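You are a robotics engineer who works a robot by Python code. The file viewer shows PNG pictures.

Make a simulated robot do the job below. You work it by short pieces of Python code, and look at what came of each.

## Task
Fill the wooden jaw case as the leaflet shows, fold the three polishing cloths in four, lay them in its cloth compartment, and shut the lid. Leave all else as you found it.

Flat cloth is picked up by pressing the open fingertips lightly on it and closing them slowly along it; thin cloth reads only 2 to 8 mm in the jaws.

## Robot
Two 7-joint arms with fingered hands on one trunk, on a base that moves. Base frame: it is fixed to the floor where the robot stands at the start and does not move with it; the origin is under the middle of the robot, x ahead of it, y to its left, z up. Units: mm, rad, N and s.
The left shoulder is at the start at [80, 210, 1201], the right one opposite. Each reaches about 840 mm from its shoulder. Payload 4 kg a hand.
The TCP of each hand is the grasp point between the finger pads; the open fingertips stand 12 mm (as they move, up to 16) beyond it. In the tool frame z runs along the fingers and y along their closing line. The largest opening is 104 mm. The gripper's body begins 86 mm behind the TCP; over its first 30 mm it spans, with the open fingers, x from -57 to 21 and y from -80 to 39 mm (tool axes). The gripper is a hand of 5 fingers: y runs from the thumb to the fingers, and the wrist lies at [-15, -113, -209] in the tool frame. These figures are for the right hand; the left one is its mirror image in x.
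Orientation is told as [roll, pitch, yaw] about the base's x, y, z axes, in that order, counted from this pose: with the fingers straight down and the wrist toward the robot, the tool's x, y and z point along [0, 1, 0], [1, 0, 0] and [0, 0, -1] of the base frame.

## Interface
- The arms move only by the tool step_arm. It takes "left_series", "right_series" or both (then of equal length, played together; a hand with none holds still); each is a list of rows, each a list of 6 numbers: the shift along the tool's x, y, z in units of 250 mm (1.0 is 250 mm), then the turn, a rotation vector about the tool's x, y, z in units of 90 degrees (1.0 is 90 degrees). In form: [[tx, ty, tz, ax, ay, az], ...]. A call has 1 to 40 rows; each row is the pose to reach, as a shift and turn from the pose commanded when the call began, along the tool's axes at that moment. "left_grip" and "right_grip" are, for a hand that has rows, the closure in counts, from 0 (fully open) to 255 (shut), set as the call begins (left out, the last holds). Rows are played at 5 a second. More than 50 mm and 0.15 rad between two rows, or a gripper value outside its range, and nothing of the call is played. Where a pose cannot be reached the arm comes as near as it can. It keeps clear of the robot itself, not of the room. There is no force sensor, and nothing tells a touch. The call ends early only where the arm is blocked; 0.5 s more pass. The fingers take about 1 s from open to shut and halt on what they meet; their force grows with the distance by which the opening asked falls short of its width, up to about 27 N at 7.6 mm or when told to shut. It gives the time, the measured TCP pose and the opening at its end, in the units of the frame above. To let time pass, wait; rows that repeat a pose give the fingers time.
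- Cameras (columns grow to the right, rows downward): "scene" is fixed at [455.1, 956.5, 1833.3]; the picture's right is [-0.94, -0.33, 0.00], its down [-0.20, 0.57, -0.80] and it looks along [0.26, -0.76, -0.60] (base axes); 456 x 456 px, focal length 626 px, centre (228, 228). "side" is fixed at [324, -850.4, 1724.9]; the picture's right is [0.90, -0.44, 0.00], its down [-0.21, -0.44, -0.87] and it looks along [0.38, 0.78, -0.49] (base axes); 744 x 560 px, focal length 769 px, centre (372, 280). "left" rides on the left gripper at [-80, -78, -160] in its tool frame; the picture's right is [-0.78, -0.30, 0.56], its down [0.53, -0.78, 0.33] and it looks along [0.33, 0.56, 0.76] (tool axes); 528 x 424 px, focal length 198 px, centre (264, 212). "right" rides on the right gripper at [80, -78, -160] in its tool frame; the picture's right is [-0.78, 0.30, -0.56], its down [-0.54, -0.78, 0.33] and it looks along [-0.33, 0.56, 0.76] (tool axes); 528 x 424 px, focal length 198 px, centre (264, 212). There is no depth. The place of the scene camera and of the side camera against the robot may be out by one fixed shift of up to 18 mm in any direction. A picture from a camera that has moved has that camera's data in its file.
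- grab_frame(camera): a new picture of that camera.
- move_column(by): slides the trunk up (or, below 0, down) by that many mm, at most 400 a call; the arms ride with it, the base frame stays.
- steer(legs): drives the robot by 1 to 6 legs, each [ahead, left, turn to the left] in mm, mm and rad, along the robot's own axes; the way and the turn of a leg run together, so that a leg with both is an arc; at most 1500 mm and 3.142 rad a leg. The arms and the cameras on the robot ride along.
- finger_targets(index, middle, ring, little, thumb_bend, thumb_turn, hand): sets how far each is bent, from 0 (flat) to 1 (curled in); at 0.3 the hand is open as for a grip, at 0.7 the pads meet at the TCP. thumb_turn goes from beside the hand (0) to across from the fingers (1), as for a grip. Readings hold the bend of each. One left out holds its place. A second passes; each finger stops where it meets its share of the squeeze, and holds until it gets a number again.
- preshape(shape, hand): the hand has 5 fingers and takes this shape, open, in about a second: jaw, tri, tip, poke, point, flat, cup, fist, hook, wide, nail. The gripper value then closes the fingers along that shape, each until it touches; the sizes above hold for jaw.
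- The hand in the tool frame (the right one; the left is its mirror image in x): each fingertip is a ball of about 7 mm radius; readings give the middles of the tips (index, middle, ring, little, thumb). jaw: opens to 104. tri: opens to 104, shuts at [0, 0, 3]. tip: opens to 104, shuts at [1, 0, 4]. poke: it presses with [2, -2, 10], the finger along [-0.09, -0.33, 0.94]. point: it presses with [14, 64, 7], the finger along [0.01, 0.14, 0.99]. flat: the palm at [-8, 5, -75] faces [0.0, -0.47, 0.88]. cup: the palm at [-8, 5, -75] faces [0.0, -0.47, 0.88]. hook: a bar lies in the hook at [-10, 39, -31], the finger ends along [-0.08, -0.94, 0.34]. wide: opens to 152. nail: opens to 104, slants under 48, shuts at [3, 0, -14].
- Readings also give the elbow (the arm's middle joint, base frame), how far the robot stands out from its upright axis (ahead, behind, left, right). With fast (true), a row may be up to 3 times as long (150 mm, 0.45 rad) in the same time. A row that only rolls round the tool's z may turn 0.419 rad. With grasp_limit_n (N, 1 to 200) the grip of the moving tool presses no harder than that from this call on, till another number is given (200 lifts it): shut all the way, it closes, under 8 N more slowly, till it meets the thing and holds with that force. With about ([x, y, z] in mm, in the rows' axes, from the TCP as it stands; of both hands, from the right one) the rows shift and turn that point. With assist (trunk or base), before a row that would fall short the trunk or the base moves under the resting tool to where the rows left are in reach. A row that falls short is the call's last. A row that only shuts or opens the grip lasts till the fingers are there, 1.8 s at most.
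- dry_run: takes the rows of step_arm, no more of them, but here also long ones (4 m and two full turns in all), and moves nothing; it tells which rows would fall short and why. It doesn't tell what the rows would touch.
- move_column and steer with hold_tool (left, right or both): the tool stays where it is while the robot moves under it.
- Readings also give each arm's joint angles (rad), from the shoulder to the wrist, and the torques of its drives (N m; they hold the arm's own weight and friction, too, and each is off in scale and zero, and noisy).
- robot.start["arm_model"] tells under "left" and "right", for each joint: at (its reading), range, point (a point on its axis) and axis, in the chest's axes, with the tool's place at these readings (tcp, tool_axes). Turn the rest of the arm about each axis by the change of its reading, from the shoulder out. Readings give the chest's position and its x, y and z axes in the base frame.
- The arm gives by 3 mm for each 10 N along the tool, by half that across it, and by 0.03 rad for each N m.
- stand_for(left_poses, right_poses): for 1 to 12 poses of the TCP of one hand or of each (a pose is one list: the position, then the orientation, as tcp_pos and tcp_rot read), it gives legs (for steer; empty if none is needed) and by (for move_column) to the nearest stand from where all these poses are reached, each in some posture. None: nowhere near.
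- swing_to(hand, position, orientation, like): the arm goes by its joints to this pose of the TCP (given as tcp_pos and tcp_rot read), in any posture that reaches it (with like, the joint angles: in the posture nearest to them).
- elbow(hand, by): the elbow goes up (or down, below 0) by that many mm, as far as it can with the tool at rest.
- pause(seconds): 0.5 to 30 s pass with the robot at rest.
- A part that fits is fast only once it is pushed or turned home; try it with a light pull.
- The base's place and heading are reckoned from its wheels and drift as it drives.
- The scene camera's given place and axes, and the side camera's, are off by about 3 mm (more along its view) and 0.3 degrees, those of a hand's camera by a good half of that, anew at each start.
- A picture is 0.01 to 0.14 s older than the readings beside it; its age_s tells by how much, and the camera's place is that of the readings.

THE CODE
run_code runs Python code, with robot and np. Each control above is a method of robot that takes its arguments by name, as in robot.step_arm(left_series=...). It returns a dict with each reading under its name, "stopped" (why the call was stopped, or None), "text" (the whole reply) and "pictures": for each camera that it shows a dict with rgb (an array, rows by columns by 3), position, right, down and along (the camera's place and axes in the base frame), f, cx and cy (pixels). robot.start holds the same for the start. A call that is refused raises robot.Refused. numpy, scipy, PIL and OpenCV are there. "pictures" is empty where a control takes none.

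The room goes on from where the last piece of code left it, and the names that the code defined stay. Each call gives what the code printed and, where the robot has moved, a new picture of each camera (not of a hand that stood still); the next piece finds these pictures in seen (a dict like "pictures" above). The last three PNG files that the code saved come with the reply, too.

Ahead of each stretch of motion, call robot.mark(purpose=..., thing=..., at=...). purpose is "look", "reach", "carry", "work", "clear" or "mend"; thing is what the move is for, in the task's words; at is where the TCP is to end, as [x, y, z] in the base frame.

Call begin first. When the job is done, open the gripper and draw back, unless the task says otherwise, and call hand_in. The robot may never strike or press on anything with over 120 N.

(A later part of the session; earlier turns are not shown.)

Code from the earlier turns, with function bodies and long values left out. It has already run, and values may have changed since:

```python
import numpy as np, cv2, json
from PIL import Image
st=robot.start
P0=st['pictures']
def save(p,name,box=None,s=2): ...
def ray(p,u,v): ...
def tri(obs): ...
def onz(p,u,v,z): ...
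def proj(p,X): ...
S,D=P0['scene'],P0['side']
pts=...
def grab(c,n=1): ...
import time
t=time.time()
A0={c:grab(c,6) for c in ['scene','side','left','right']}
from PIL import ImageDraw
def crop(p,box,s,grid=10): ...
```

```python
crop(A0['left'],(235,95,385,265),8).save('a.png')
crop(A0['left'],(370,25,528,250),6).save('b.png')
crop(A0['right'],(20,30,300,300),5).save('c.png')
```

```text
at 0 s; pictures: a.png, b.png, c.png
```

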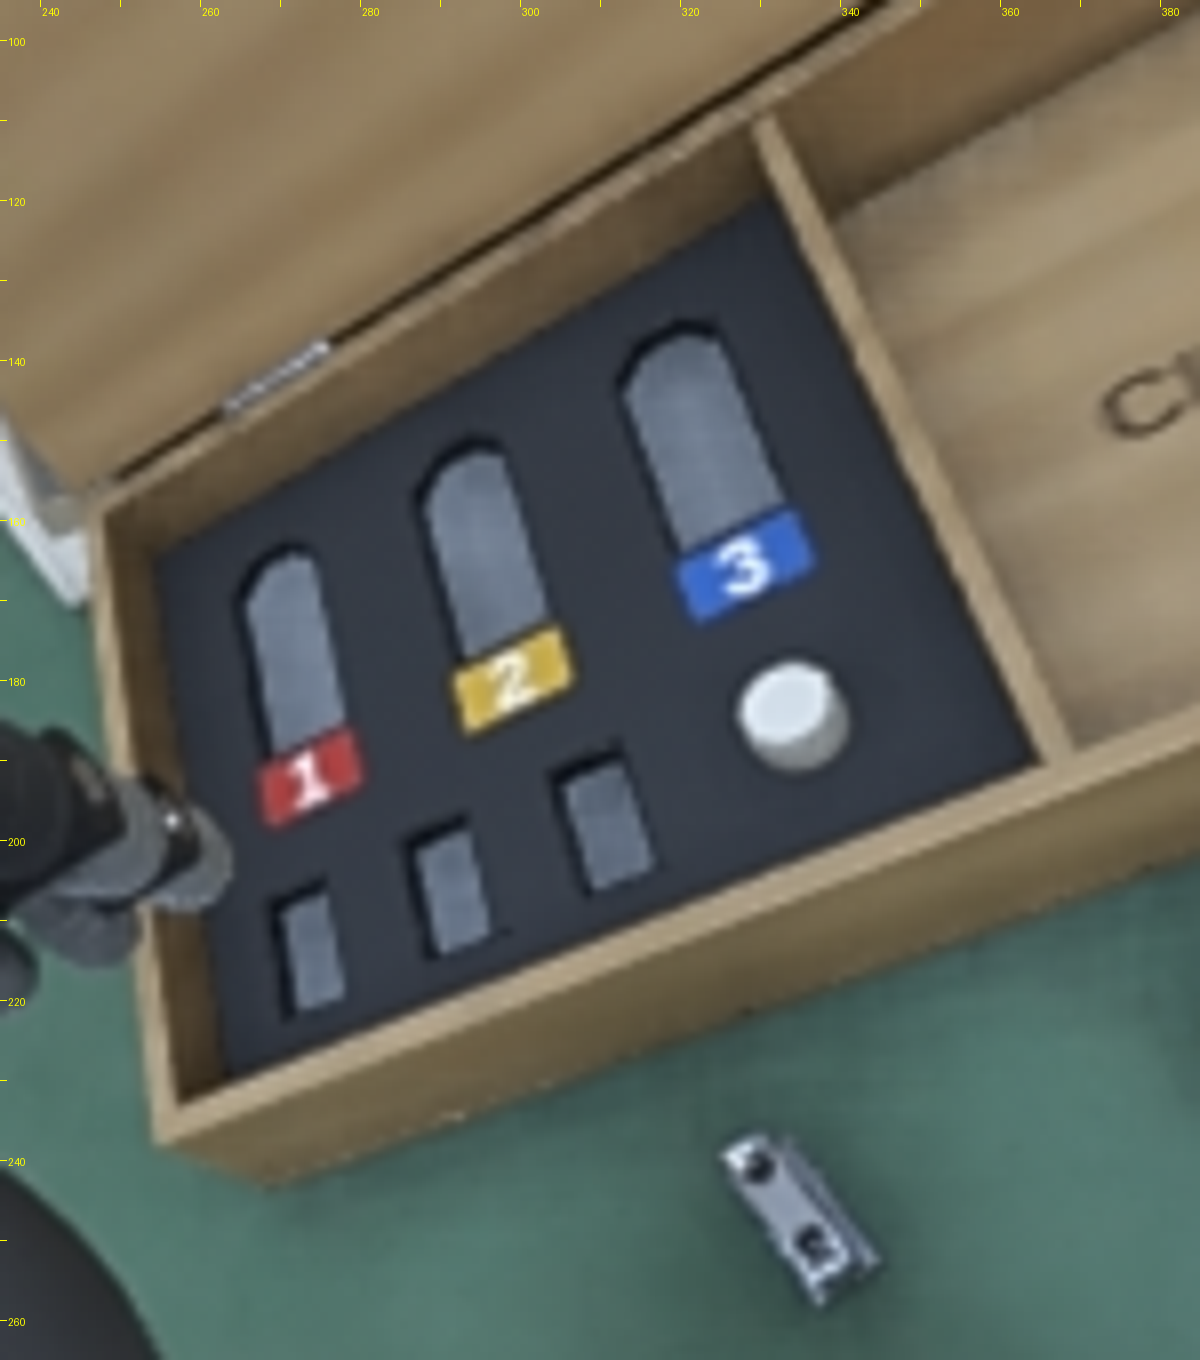

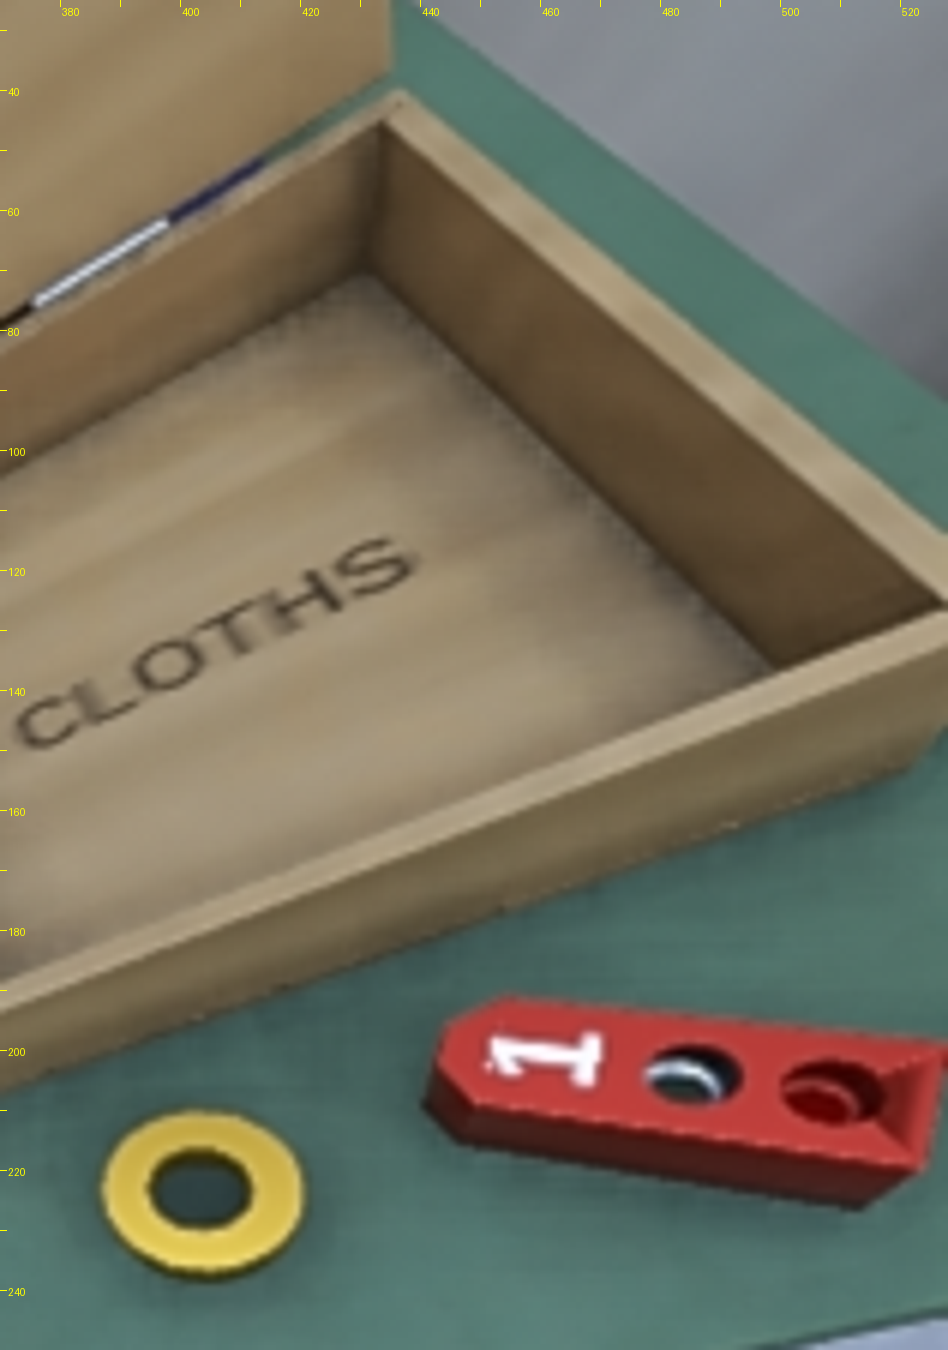

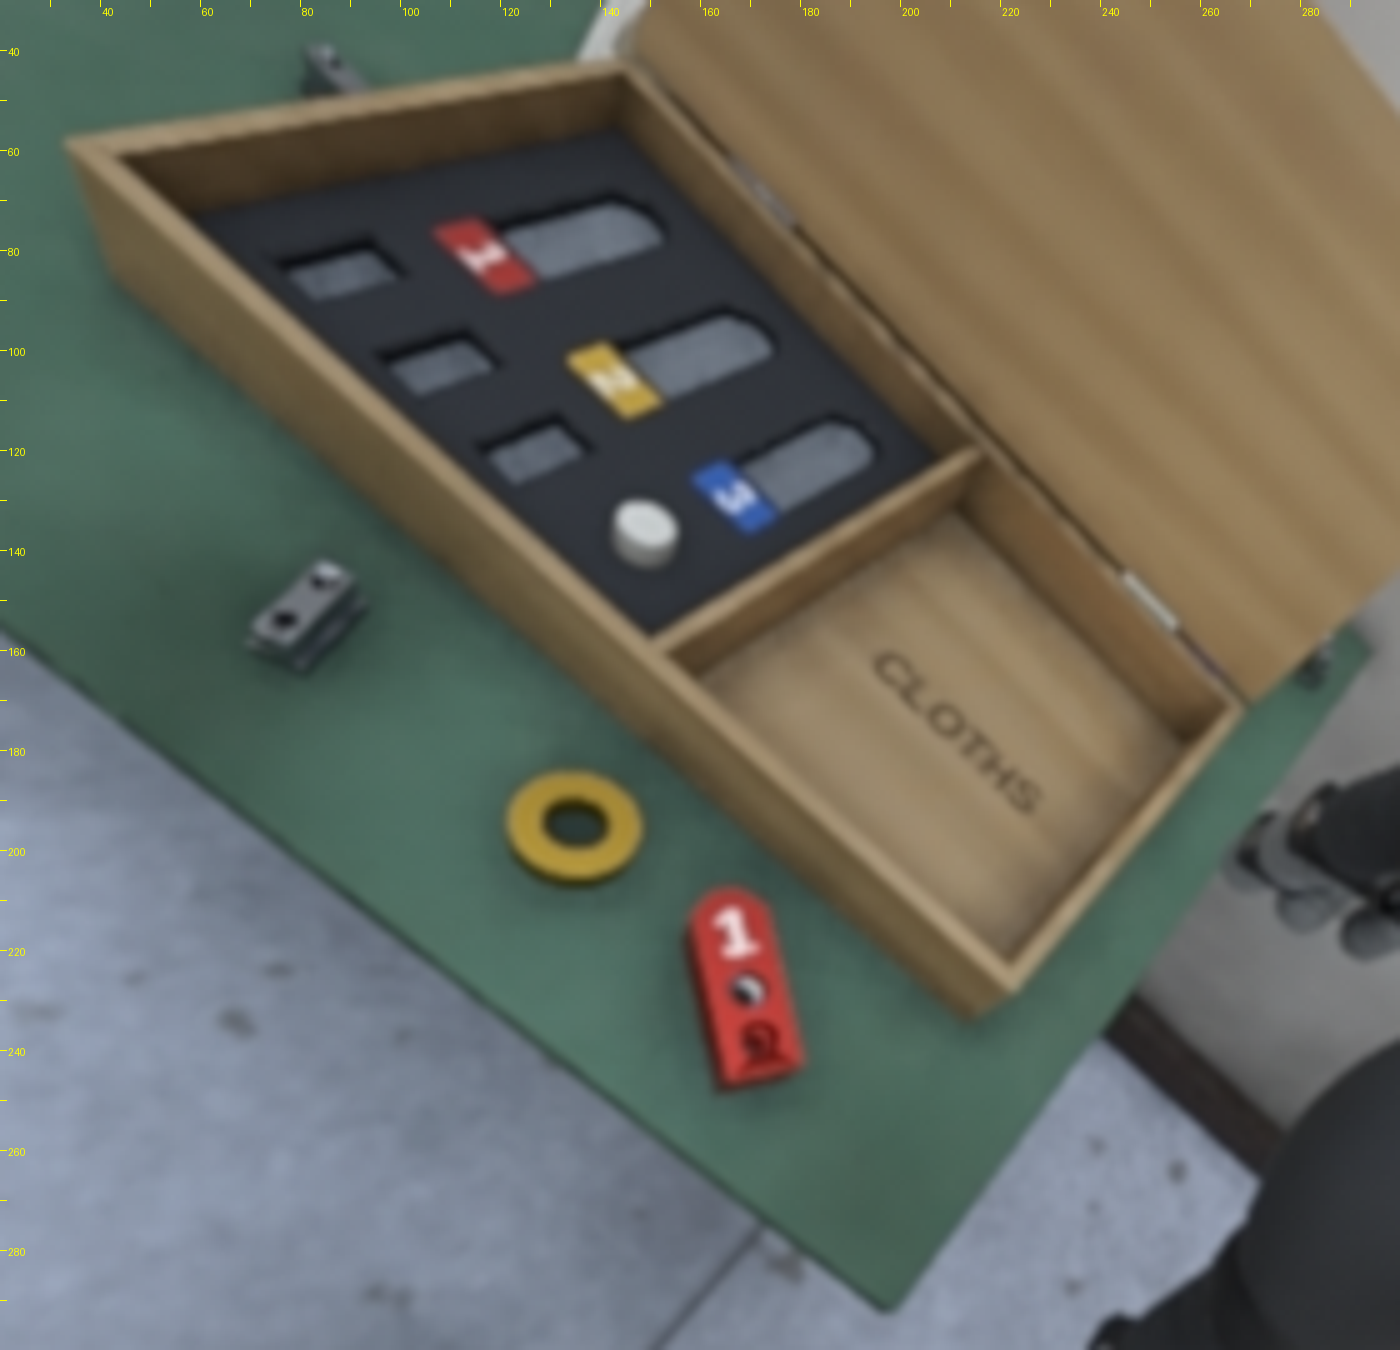

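```python
from scipy.optimize import least_squares
from scipy.spatial.transform import Rotation as Rot
def cs(x,y):return('scene',50+x/6,240+y/6)
def cs3(x,y):return('scene',x/3,y/3)
def cd(x,y):return('side',240+x/5,290+y/5)
def cd6(x,y):return('side',520+x/6,370+y/6)
def cd2(x,y):return('side',x/2,y/2)
def cl(x,y):return('left',235+x/8,95+y/8)
def cl6(x,y):return('left',370+x/6,25+y/6)
def cr(x,y):return('right',20+x/5,30+y/5)
OBS={
'FLo':[cs(856,991),cd(258,142),cl(156,1146),cr(63,141)],
'FLi':[cs(843,954),cd(290,152),cl(178,1108),cr(120,157)],
'BLi':[cs(141,598),cd(961,66),cl(105,516),cr(619,75)],
'FLb':[cs(858,1137),cl(270,1192)],
'FRo':[cs3(962,717),cd(571,1196),cr(1014,993)],
'BRo':[cs3(648,611),cd6(211,727),cl6(401,88),cr(1246,708)],
'BRi':[cs3(652,620),cd6(157,709),cl6(382,121),cr(1226,708)],
'BRf':[cs3(651,676),cl6(366,271)],
'divF':[cs(1292,382),cl(1044,762),cr(651,637)],
'lab1':[cs(613,737),cd(642,262),cl(311,779),cr(485,256)],
'lab2':[cs(764,569),cd(699,391),cl(514,680),cr(615,381)],
'lab3':[cs(903,414),cl(746,566),cr(735,497)],
'peg':[cs(1064,448),cd(572,516),cl(786,703),cr(646,524)],
'ring':[cs3(916,962),cd(223,839),cl6(202,1190),cr(575,824)],
'redh1':[cs3(1003,857),cd(228,1069),cl6(693,1075),cr(747,991)],
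'redh2':[cd(187,1129),cl6(833,1093),cr(760,1043)],
'nAh1':[cs(1310,759),cd(182,539),cl(758,1165),cr(321,581)],
'nAh2':[cs(1386,772),cd(119,563),cl(816,1245),cr(285,620)],
'lidL':[cs3(12,623),cd2(968,328),('left',172.5,74)],
'lidR':[cs3(551,273),cd2(1287,626),('right',340.5,106.5)],
'tabFR':[cs3(1160,802),cr(888,1312)],
'tabBR':[cd6(1308,962),cr(1373,650)],
}
def adj(p,x):
    q=dict(p);R=Rot.from_rotvec(x[3:6]).as_matrix()
    q['position']=np.array(p['position'])+x[:3]
    M=np.stack([p['right'],p['down'],p['along']],1);U,_,Vt=np.linalg.svd(M);M=R@U@Vt
    q['right'],q['down'],q['along']=M[:,0],M[:,1],M[:,2];return q
cams=['scene','side','left','right'];names=list(OBS)
X0=np.array([tri([(A0[c],u,v) for c,u,v in OBS[n]])[0] for n in names])
def res(x):
    C={c:adj(A0[c],x[6*i:6*i+6]) for i,c in enumerate(cams)};X=x[24:].reshape(-1,3);r=[]
    for n,P in zip(names,X):
        for c,u,v in OBS[n]: r+=list((proj(C[c],P)-[u,v])/0.35)
    for i,c in enumerate(cams):
        r+=list(x[6*i:6*i+3]/(10 if i<2 else 1.7))+list(x[6*i+3:6*i+6]/(0.005 if i<2 else 0.003))
    return np.array(r)
sol=least_squares(res,np.r_[np.zeros(24),X0.ravel()],loss='soft_l1',x_scale=np.r_[np.tile([1,1,1,.002,.002,.002],4),np.ones(X0.size)])
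x=sol.x;print(np.round(x[:24].reshape(4,6),4));print(np.abs(sol.fun).max(),np.sqrt(np.mean(sol.fun**2)))
PT=dict(zip(names,x[24:].reshape(-1,3)))
for n in names:print(n,PT[n].round(1))
ADJ={c:x[6*i:6*i+6] for i,c in enumerate(cams)}
C0={c:adj(A0[c],ADJ[c]) for c in cams}
```

```text
[[-1.0481e+00  1.8317e+01 -5.2659e+00  1.4000e-03  3.5000e-03 -1.0000e-04]
 [-2.8480e-01  4.9063e+00 -7.3607e+00 -2.0000e-04 -3.4000e-03 -2.0000e-04]
 [ 3.0600e-02  1.2400e-02  1.0651e+00 -9.0000e-04 -6.0000e-04 -5.0000e-04]
 [ 7.8000e-03 -4.0440e-01 -6.3720e-01  5.0000e-04  9.0000e-04  5.0000e-04]]
3.3431815668774334 0.8163014342723133
FLo [733.3 350.3 928.7]
FLi [742.2 338.5 927.9]
BLi [1006.2  283.6  927.7]
FLb [734.  350.5 858.3]
FRo [ 622.3 -181.   930.1]
BRo [ 906.3 -239.5  929. ]
BRi [ 899.4 -228.2  927.6]
BRf [ 896.7 -225.   870.1]
divF [686.6  62.9 925.3]
lab1 [854.  259.5 893. ]
lab2 [836.9 175.5 892.5]
lab3 [819.1  91.5 893. ]
peg [754.1 106.1 911.4]
ring [602.8  41.  880.4]
redh1 [565.5 -68.1 897.7]
redh2 [546.9 -85.1 898.1]
nAh1 [642.  186.4 883.4]
nAh2 [617. 183. 883.]
lidL [1099.4  273.7 1210.2]
lidR [ 987.9 -256.7 1211.6]
tabFR [ 465.3 -213.6  861.7]
tabBR [1151.3 -361.7  856.2]
at 0 s; pictures: none, as the robot has not moved
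```

```python
TH=np.radians(-11.8)
RT=Rot.from_euler('z',TH).as_matrix()
def T2B(p):return np.array(p,float)@RT.T
def B2T(p):return np.array(p,float)@RT
for n in names:print(n,B2T(PT[n]).round(1))
ZT=859.
def onzT(p,u,v,z):return B2T(onz(p,u,v,z)).round(1)
S,D=C0['scene'],C0['side']
print('leaflet BL',onzT(S,122/3,1137/3,ZT),'leaflet side back',onzT(S,0,1075/3,ZT),'leaflet bottom edge',onzT(S,205/3,1050/3,ZT))
print('leaflet back right',onzT(D,520+605/6,370+326/6,ZT),onzT(D,520+420/6,370+363/6,ZT))
print('table far corner',onzT(D,200+1320/6,140+120/6,ZT),onzT(D,200+70/6,140+225/6,ZT), 'front edge',onzT(D,425/2,620/2,ZT),onzT(D,490/2,1118/2,ZT))
def ortho(p,z,ar,br,s=1.0,grid=50,lab=True):
    # picture: up = +a, left = +b
    H=int((ar[1]-ar[0])*s);W=int((br[1]-br[0])*s)
    a=ar[1]-(np.arange(H)+.5)/s;b=br[1]-(np.arange(W)+.5)/s
    Bb,Aa=np.meshgrid(b,a);X=T2B(np.stack([Aa,Bb,np.full_like(Aa,z)],-1))
    uv=proj(p,X)-0.5
    zz=(X-np.array(p['position']))@np.array(p['along']);uv[zz<=0]=-100
    im=cv2.remap(p['rgb'],uv[...,0].astype(np.float32),uv[...,1].astype(np.float32),cv2.INTER_CUBIC)
    im=Image.fromarray(im)
    if grid:
        d=ImageDraw.Draw(im,'RGBA')
        for aa in range(int(np.ceil(ar[0]/grid))*grid,int(ar[1])+1,grid):
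            y=(ar[1]-aa)*s;d.line([(0,y),(W,y)],fill=(255,255,0,60));d.text((2,y-10),str(aa),fill=(255,255,0))
        for bb in range(int(np.ceil(br[0]/grid))*grid,int(br[1])+1,grid):
            x=(br[1]-bb)*s;d.line([(x,0),(x,H)],fill=(255,255,0,60));d.text((x+2,2),str(bb),fill=(255,255,0))
    return im
ortho(D,ZT,(400,1300),(-200,2000),0.7,100).save('a.png')
ortho(S,893,(620,960),(200,520),4,20).save('b.png')
ortho(C0['left'],893,(620,960),(200,520),4,20).save('c.png')
```

```text
FLo [646.1 492.8 928.7]
FLi [657.2 483.1 927.9]
BLi [927.  483.4 927.7]
FLb [646.8 493.2 858.3]
FRo [646.2 -49.9 930.1]
BRo [936.2 -49.1 929. ]
BRi [927.  -39.5 927.6]
BRf [923.8 -36.9 870.1]
divF [659.3 202.  925.3]
lab1 [782.9 428.6 893. ]
lab2 [783.3 342.9 892.5]
lab3 [783.1 257.1 893. ]
peg [716.5 258.1 911.4]
ring [581.7 163.4 880.4]
redh1 [567.4  49.  897.7]
redh2 [552.7  28.5 898.1]
nAh1 [590.3 313.7 883.4]
nAh2 [566.6 305.3 883. ]
lidL [1020.2  492.7 1210.2]
lidR [1019.5  -49.2 1211.6]
tabFR [ 499.2 -114.   861.7]
tabBR [1200.9 -118.6  856.2]
leaflet BL [963.7 550.9 859. ] leaflet side back [1071.1  554.7  859. ] leaflet bottom edge [968.8 467.2 859. ]
leaflet back right [1155.   131.7  859. ] [1095.9  129.8  859. ]
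table far corner [1199.1 1438.9  859. ] [ 550.1 1443.1  859. ] front edge [501.9 676.4 859. ] [501.3  -1.6 859. ]
at 0 s; pictures: a.png, b.png, c.png
```

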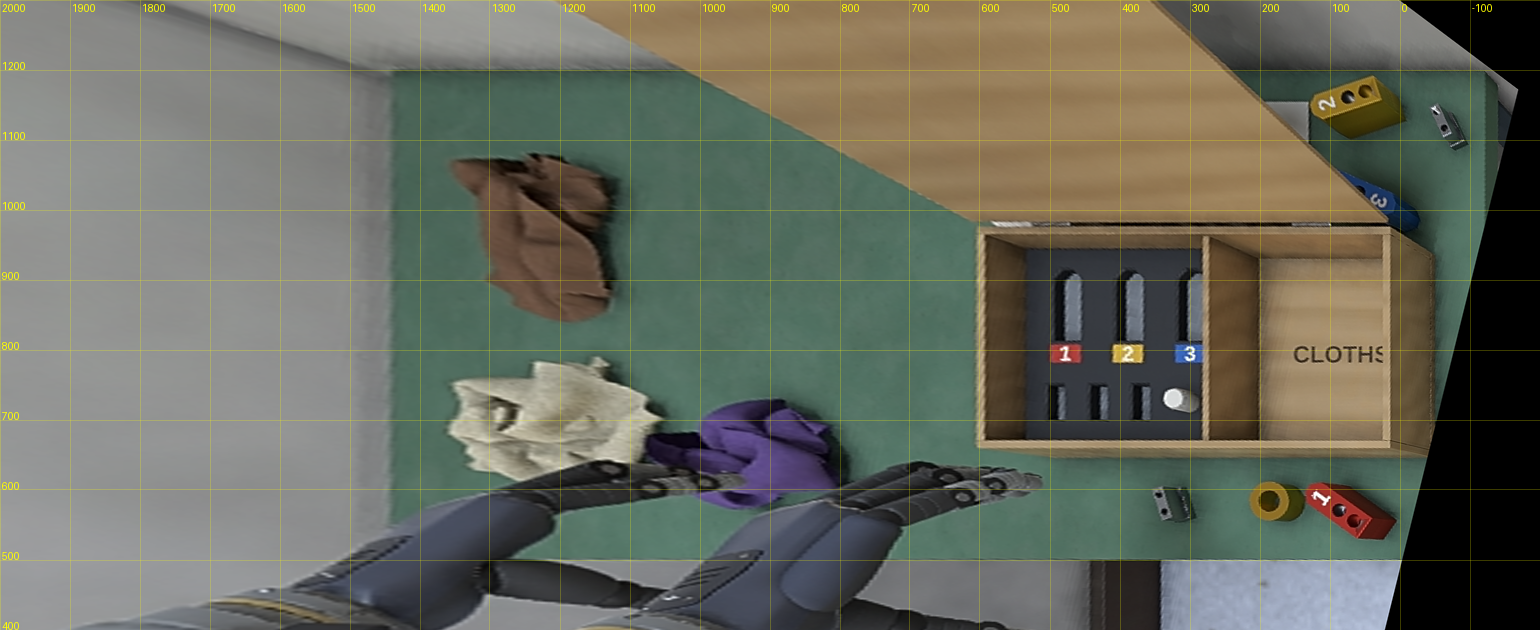

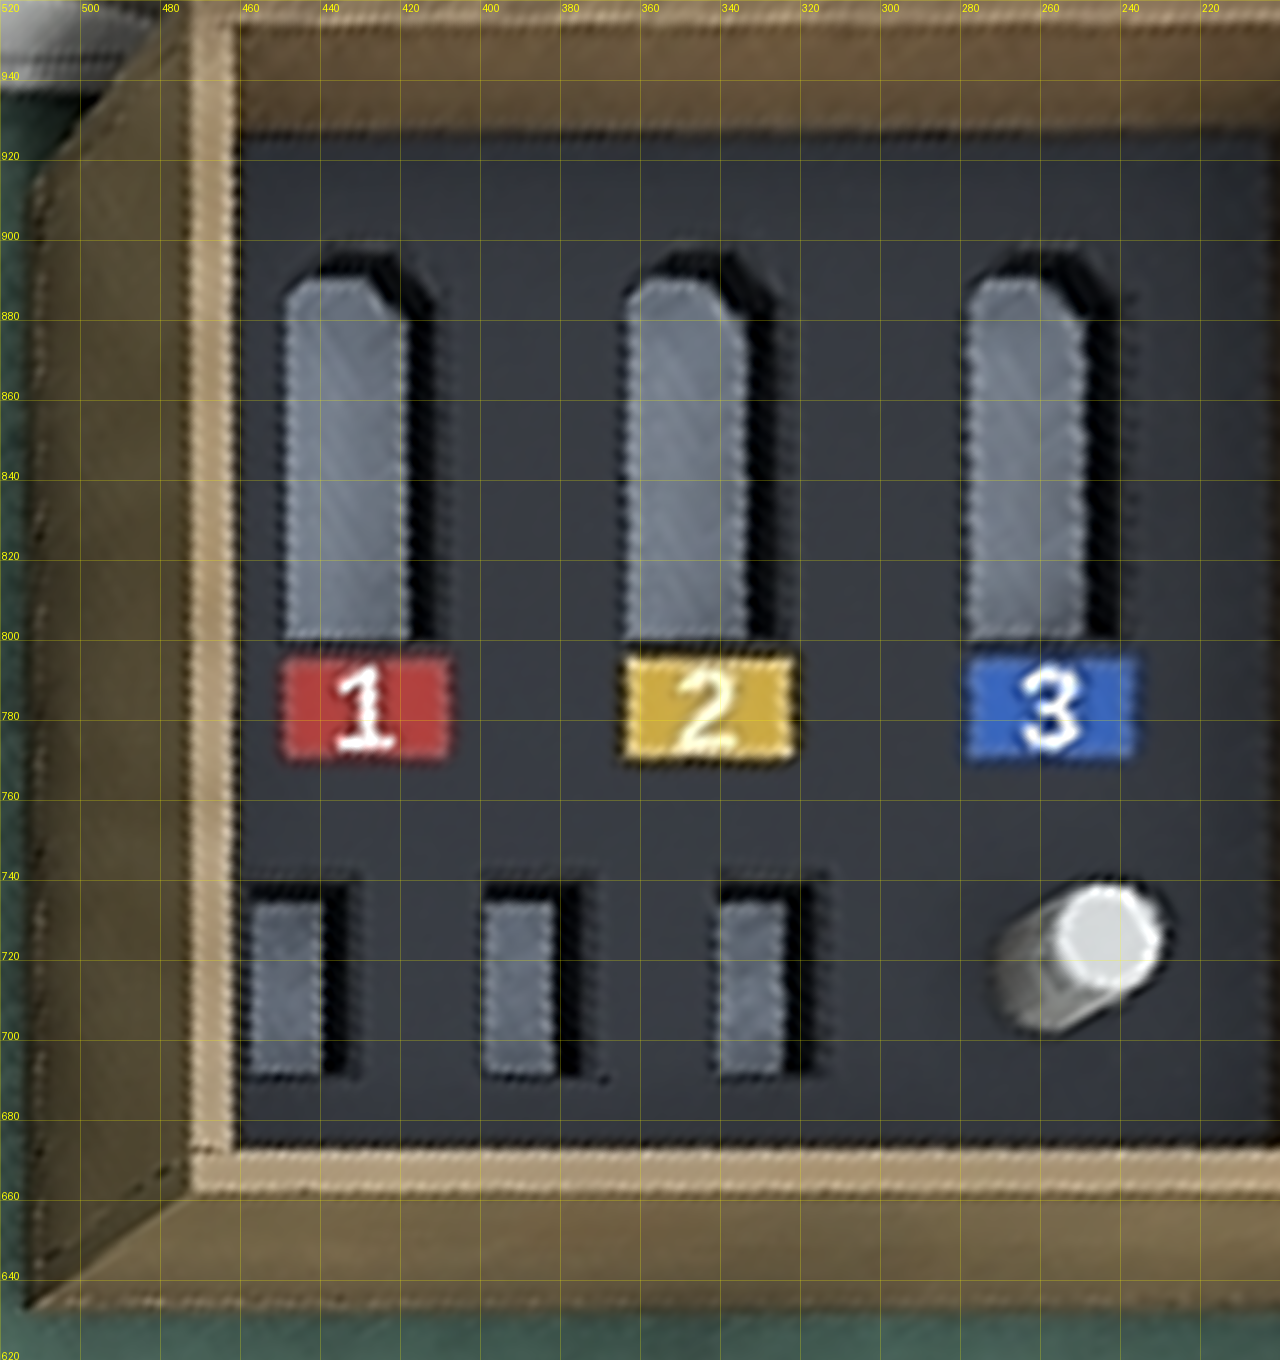

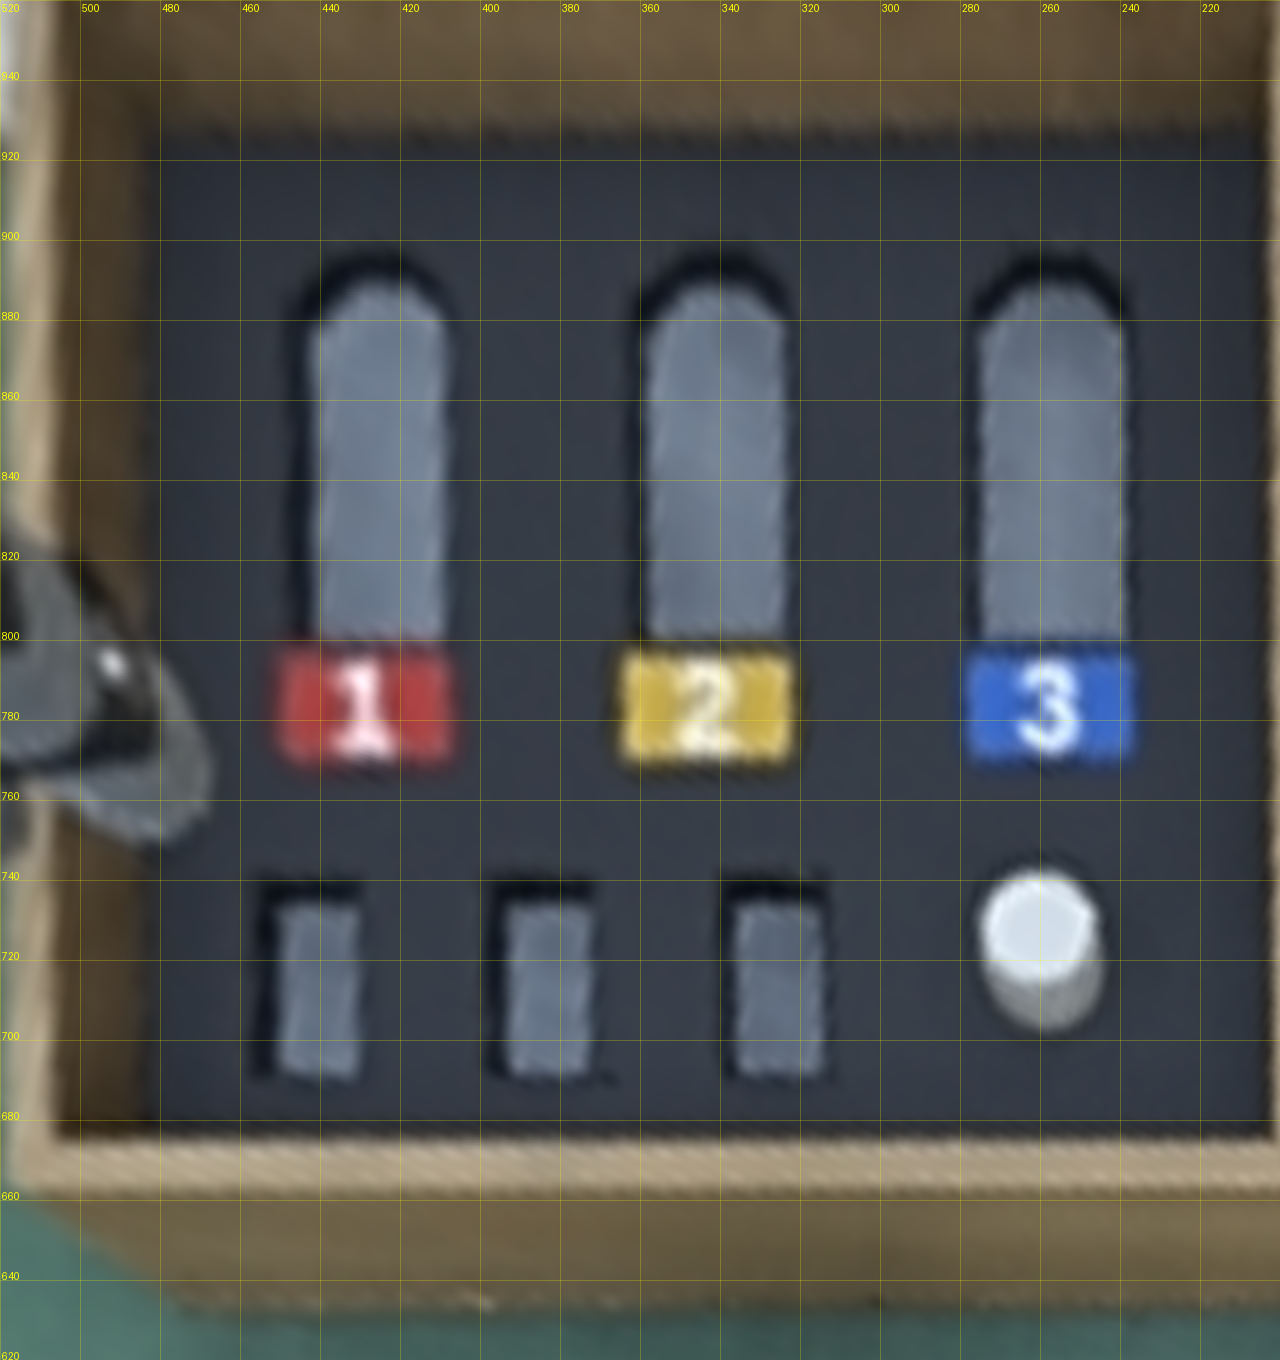

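```python
def plane_view(p,O,U,V,ur,vr,s):
    H=int((vr[1]-vr[0])*s);W=int((ur[1]-ur[0])*s)
    v=vr[1]-(np.arange(H)+.5)/s;u=ur[0]+(np.arange(W)+.5)/s
    Uu,Vv=np.meshgrid(u,v);X=T2B(np.array(O)+Uu[...,None]*np.array(U)+Vv[...,None]*np.array(V))
    uv=proj(p,X)-.5
    zz=(X-np.array(p['position']))@np.array(p['along']);uv[zz<=0]=-100
    return Image.fromarray(cv2.remap(p['rgb'],uv[...,0].astype(np.float32),uv[...,1].astype(np.float32),cv2.INTER_CUBIC))
for tl in (30,35,40):
    X=T2B([[964+t*np.sin(np.radians(tl)),552,859+t*np.cos(np.radians(tl))] for t in (0,100,150)])
    print(tl,proj(S,X).round(1))
tl=np.radians(35)
plane_view(S,[964,552,859],[0,-1,0],[np.sin(tl),0,np.cos(tl)],(-20,250),(-10,360),3.5).save('a.png')
ortho(D,898,(900,1220),(-140,140),4,20).save('b.png')
im=Image.new('RGB',(1500,1200))
im.paste(ortho(C0['left'],898,(500,650),(-20,355),4,20),(0,0));im.paste(ortho(S,898,(500,650),(-20,355),4,20),(0,600));im.save('c.png')
for z in (200,300,400):
    print(z,[onz(C0['right'],u,v,z) for u,v in [(55,318),(108,332),(115,372),(100,420),(0,335)]],[onz(C0['left'],u,v,z) for u,v in [(527,341),(470,345),(447,360),(443,400)]])
```

```text
30 [[ 40.1 379.3]
 [ 12.6 338.6]
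 [ -1.8 317.4]]
35 [[ 40.1 379.3]
 [ 10.3 338.8]
 [ -5.1 317.9]]
40 [[ 40.1 379.3]
 [  8.3 339.4]
 [ -8.  318.9]]
200 [array([254. ,  91.9, 200. ]), array([ 263. , -106.7,  200. ]), array([ 144.5, -219.1,  200. ]), array([   0.8, -262.2,  200. ]), array([162.8, 195.3, 200. ])] [array([ 250.9, -118.8,  200. ]), array([279.8,  30.3, 200. ]), array([256.4, 126.6, 200. ]), array([154.8, 216.2, 200. ])]
300 [array([265.5,  79. , 300. ]), array([ 273.7, -103.2,  300. ]), array([ 165. , -206.4,  300. ]), array([  33.2, -245.9,  300. ]), array([181.8, 174. , 300. ])] [array([271.2, -98.4, 300. ]), array([297.5,  37.7, 300. ]), array([276.1, 125.5, 300. ]), array([183.4, 207.4, 300. ])]
400 [array([276.9,  66.2, 400. ]), array([284.5, -99.7, 400. ]), array([ 185.5, -193.6,  400. ]), array([  65.5, -229.6,  400. ]), array([200.8, 152.6, 400. ])] [array([291.4, -78.1, 400. ]), array([315.2,  45. , 400. ]), array([295.9, 124.5, 400. ]), array([212. , 198.5, 400. ])]
at 0 s; pictures: a.png, b.png, c.png
```

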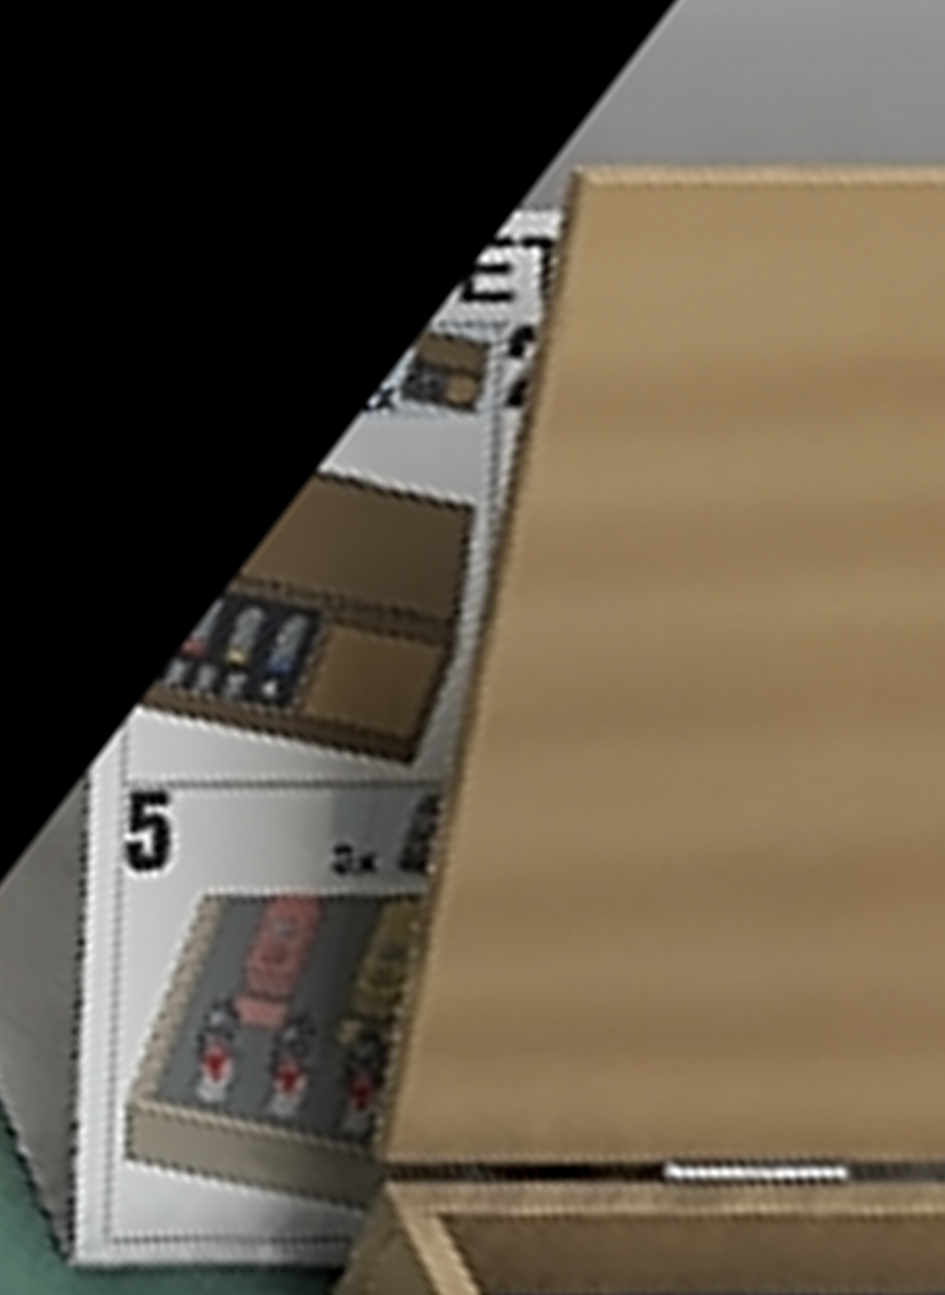

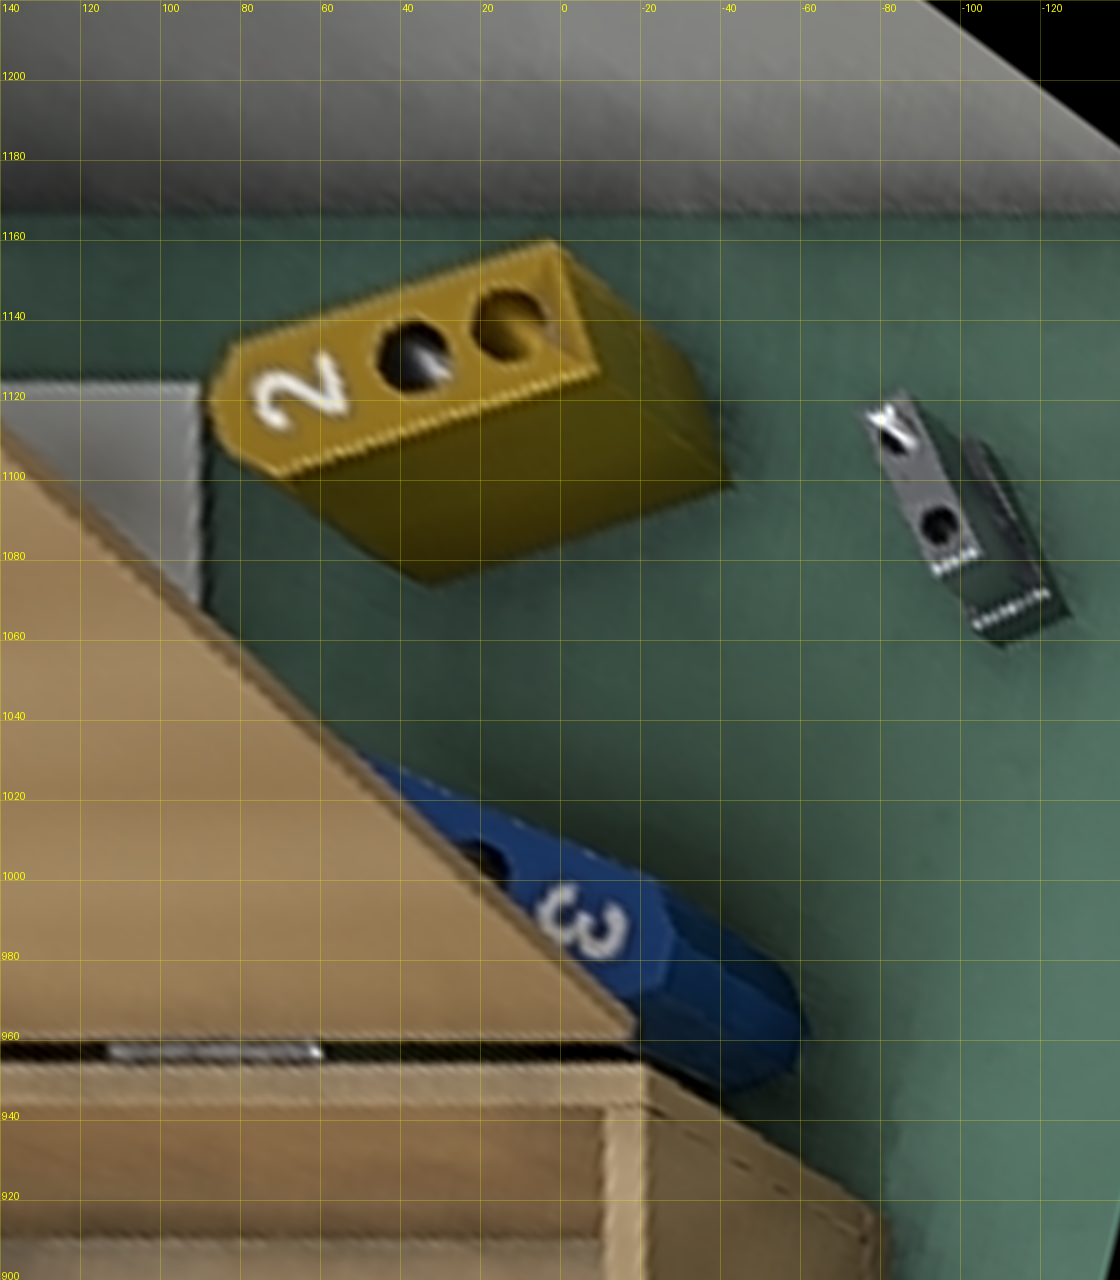

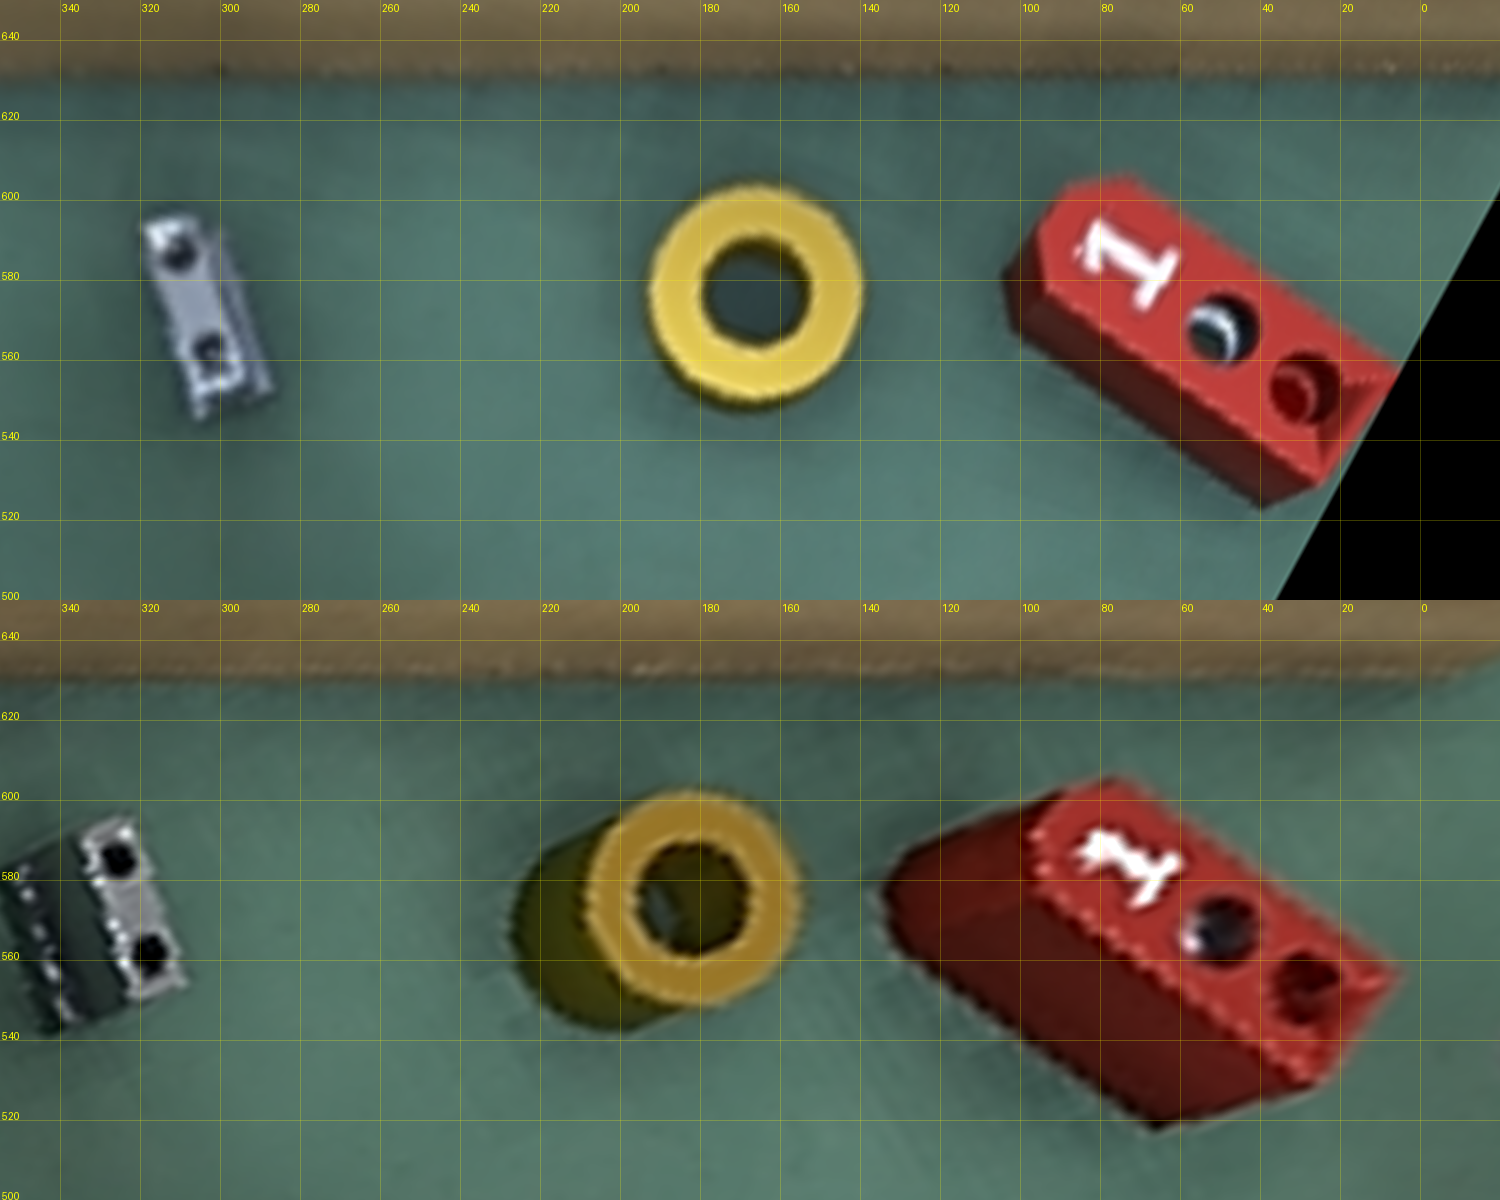

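```python
np.set_printoptions(suppress=True,precision=3,linewidth=200)
AM=robot.start['arm_model']
def rot(ax,t):
    ax=np.array(ax,float);return Rot.from_rotvec(ax/np.linalg.norm(ax)*t).as_matrix()
def fk_raw(h,q):
    m=AM[h];R=np.eye(3);t=np.zeros(3);pts=[];axs=[]
    for i in range(7):
        p=np.array(m['point'][i]);a=np.array(m['axis'][i])
        pts.append(R@p+t);axs.append(R@a)
        Ri=rot(a,q[i]-m['at'][i]);t=R@(p-Ri@p)+t;R=R@Ri
    return np.array(pts),np.array(axs),R@np.array(m['tcp'])+t,R@np.array(m['tool_axes']).T
for h in ('left','right'):
    for z in fk_raw(h,np.zeros(7)):print(z)
r=robot.dry_run(right_series=[[0,0,0.8,0,0,0],[0,1.8,0.8,0,0,0]])
print(r['text']);print(r.keys())
```

```text
[[  76.2    208.9     70.5  ]
 [  76.416  209.001    0.5  ]
 [  76.7    209.04   -89.53 ]
 [  57.299  209.142 -299.62 ]
 [  77.611  209.229 -395.576]
 [  78.195  209.424 -599.595]
 [  78.327  209.49  -669.537]]
[[-0.003 -0.001  1.   ]
 [-0.    -1.    -0.001]
 [-0.003 -0.001  1.   ]
 [ 0.    -1.    -0.001]
 [-0.003 -0.001  1.   ]
 [ 0.    -1.    -0.001]
 [-0.003 -0.001  1.   ]]
[  43.569  194.557 -835.061]
[[-0.     0.8   -0.6  ]
 [ 1.     0.001  0.001]
 [ 0.001 -0.6   -0.8  ]]
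[[  76.2   -211.1     70.1  ]
 [  76.43  -211.005    0.1  ]
 [  76.745 -211.025  -89.945]
 [  57.297 -210.786 -299.988]
 [  77.551 -210.736 -395.938]
 [  78.206 -210.582 -599.983]
 [  78.402 -210.484 -669.984]]
[[ 0.003  0.001 -1.   ]
 [ 0.    -1.    -0.001]
 [ 0.003  0.001 -1.   ]
 [ 0.    -1.    -0.001]
 [ 0.003  0.001 -1.   ]
 [ 0.    -1.    -0.001]
 [ 0.003  0.001 -1.   ]]
[  43.614 -195.41  -835.508]
[[-0.     0.8   -0.6  ]
 [ 1.     0.001  0.001]
 [ 0.001 -0.6   -0.8  ]]
right hand would fall short: row 2 (row 2: joint 4 at its end (1 is at the shoulder); short by 132.0 mm and 0.0 rad; no clear posture reaches the last pose from here; it does with the base 200.0 mm ahead and 0.0 to the left; with assist the robot looks for a place from which the rows are in reach)
right fingertips at the last pose, as now bent (base frame): [[979.0, -139.0, 1051.0], [980.0, -156.0, 1050.0], [980.0, -173.0, 1054.0], [978.0, -188.0, 1073.0], [862.0, -145.0, 1052.0]]
dict_keys(['stopped', 'text', 'right hand would fall short', 'right fingertips at the last pose, as now bent (base frame)', 'pictures'])
at 0 s; pictures: scene, side
```

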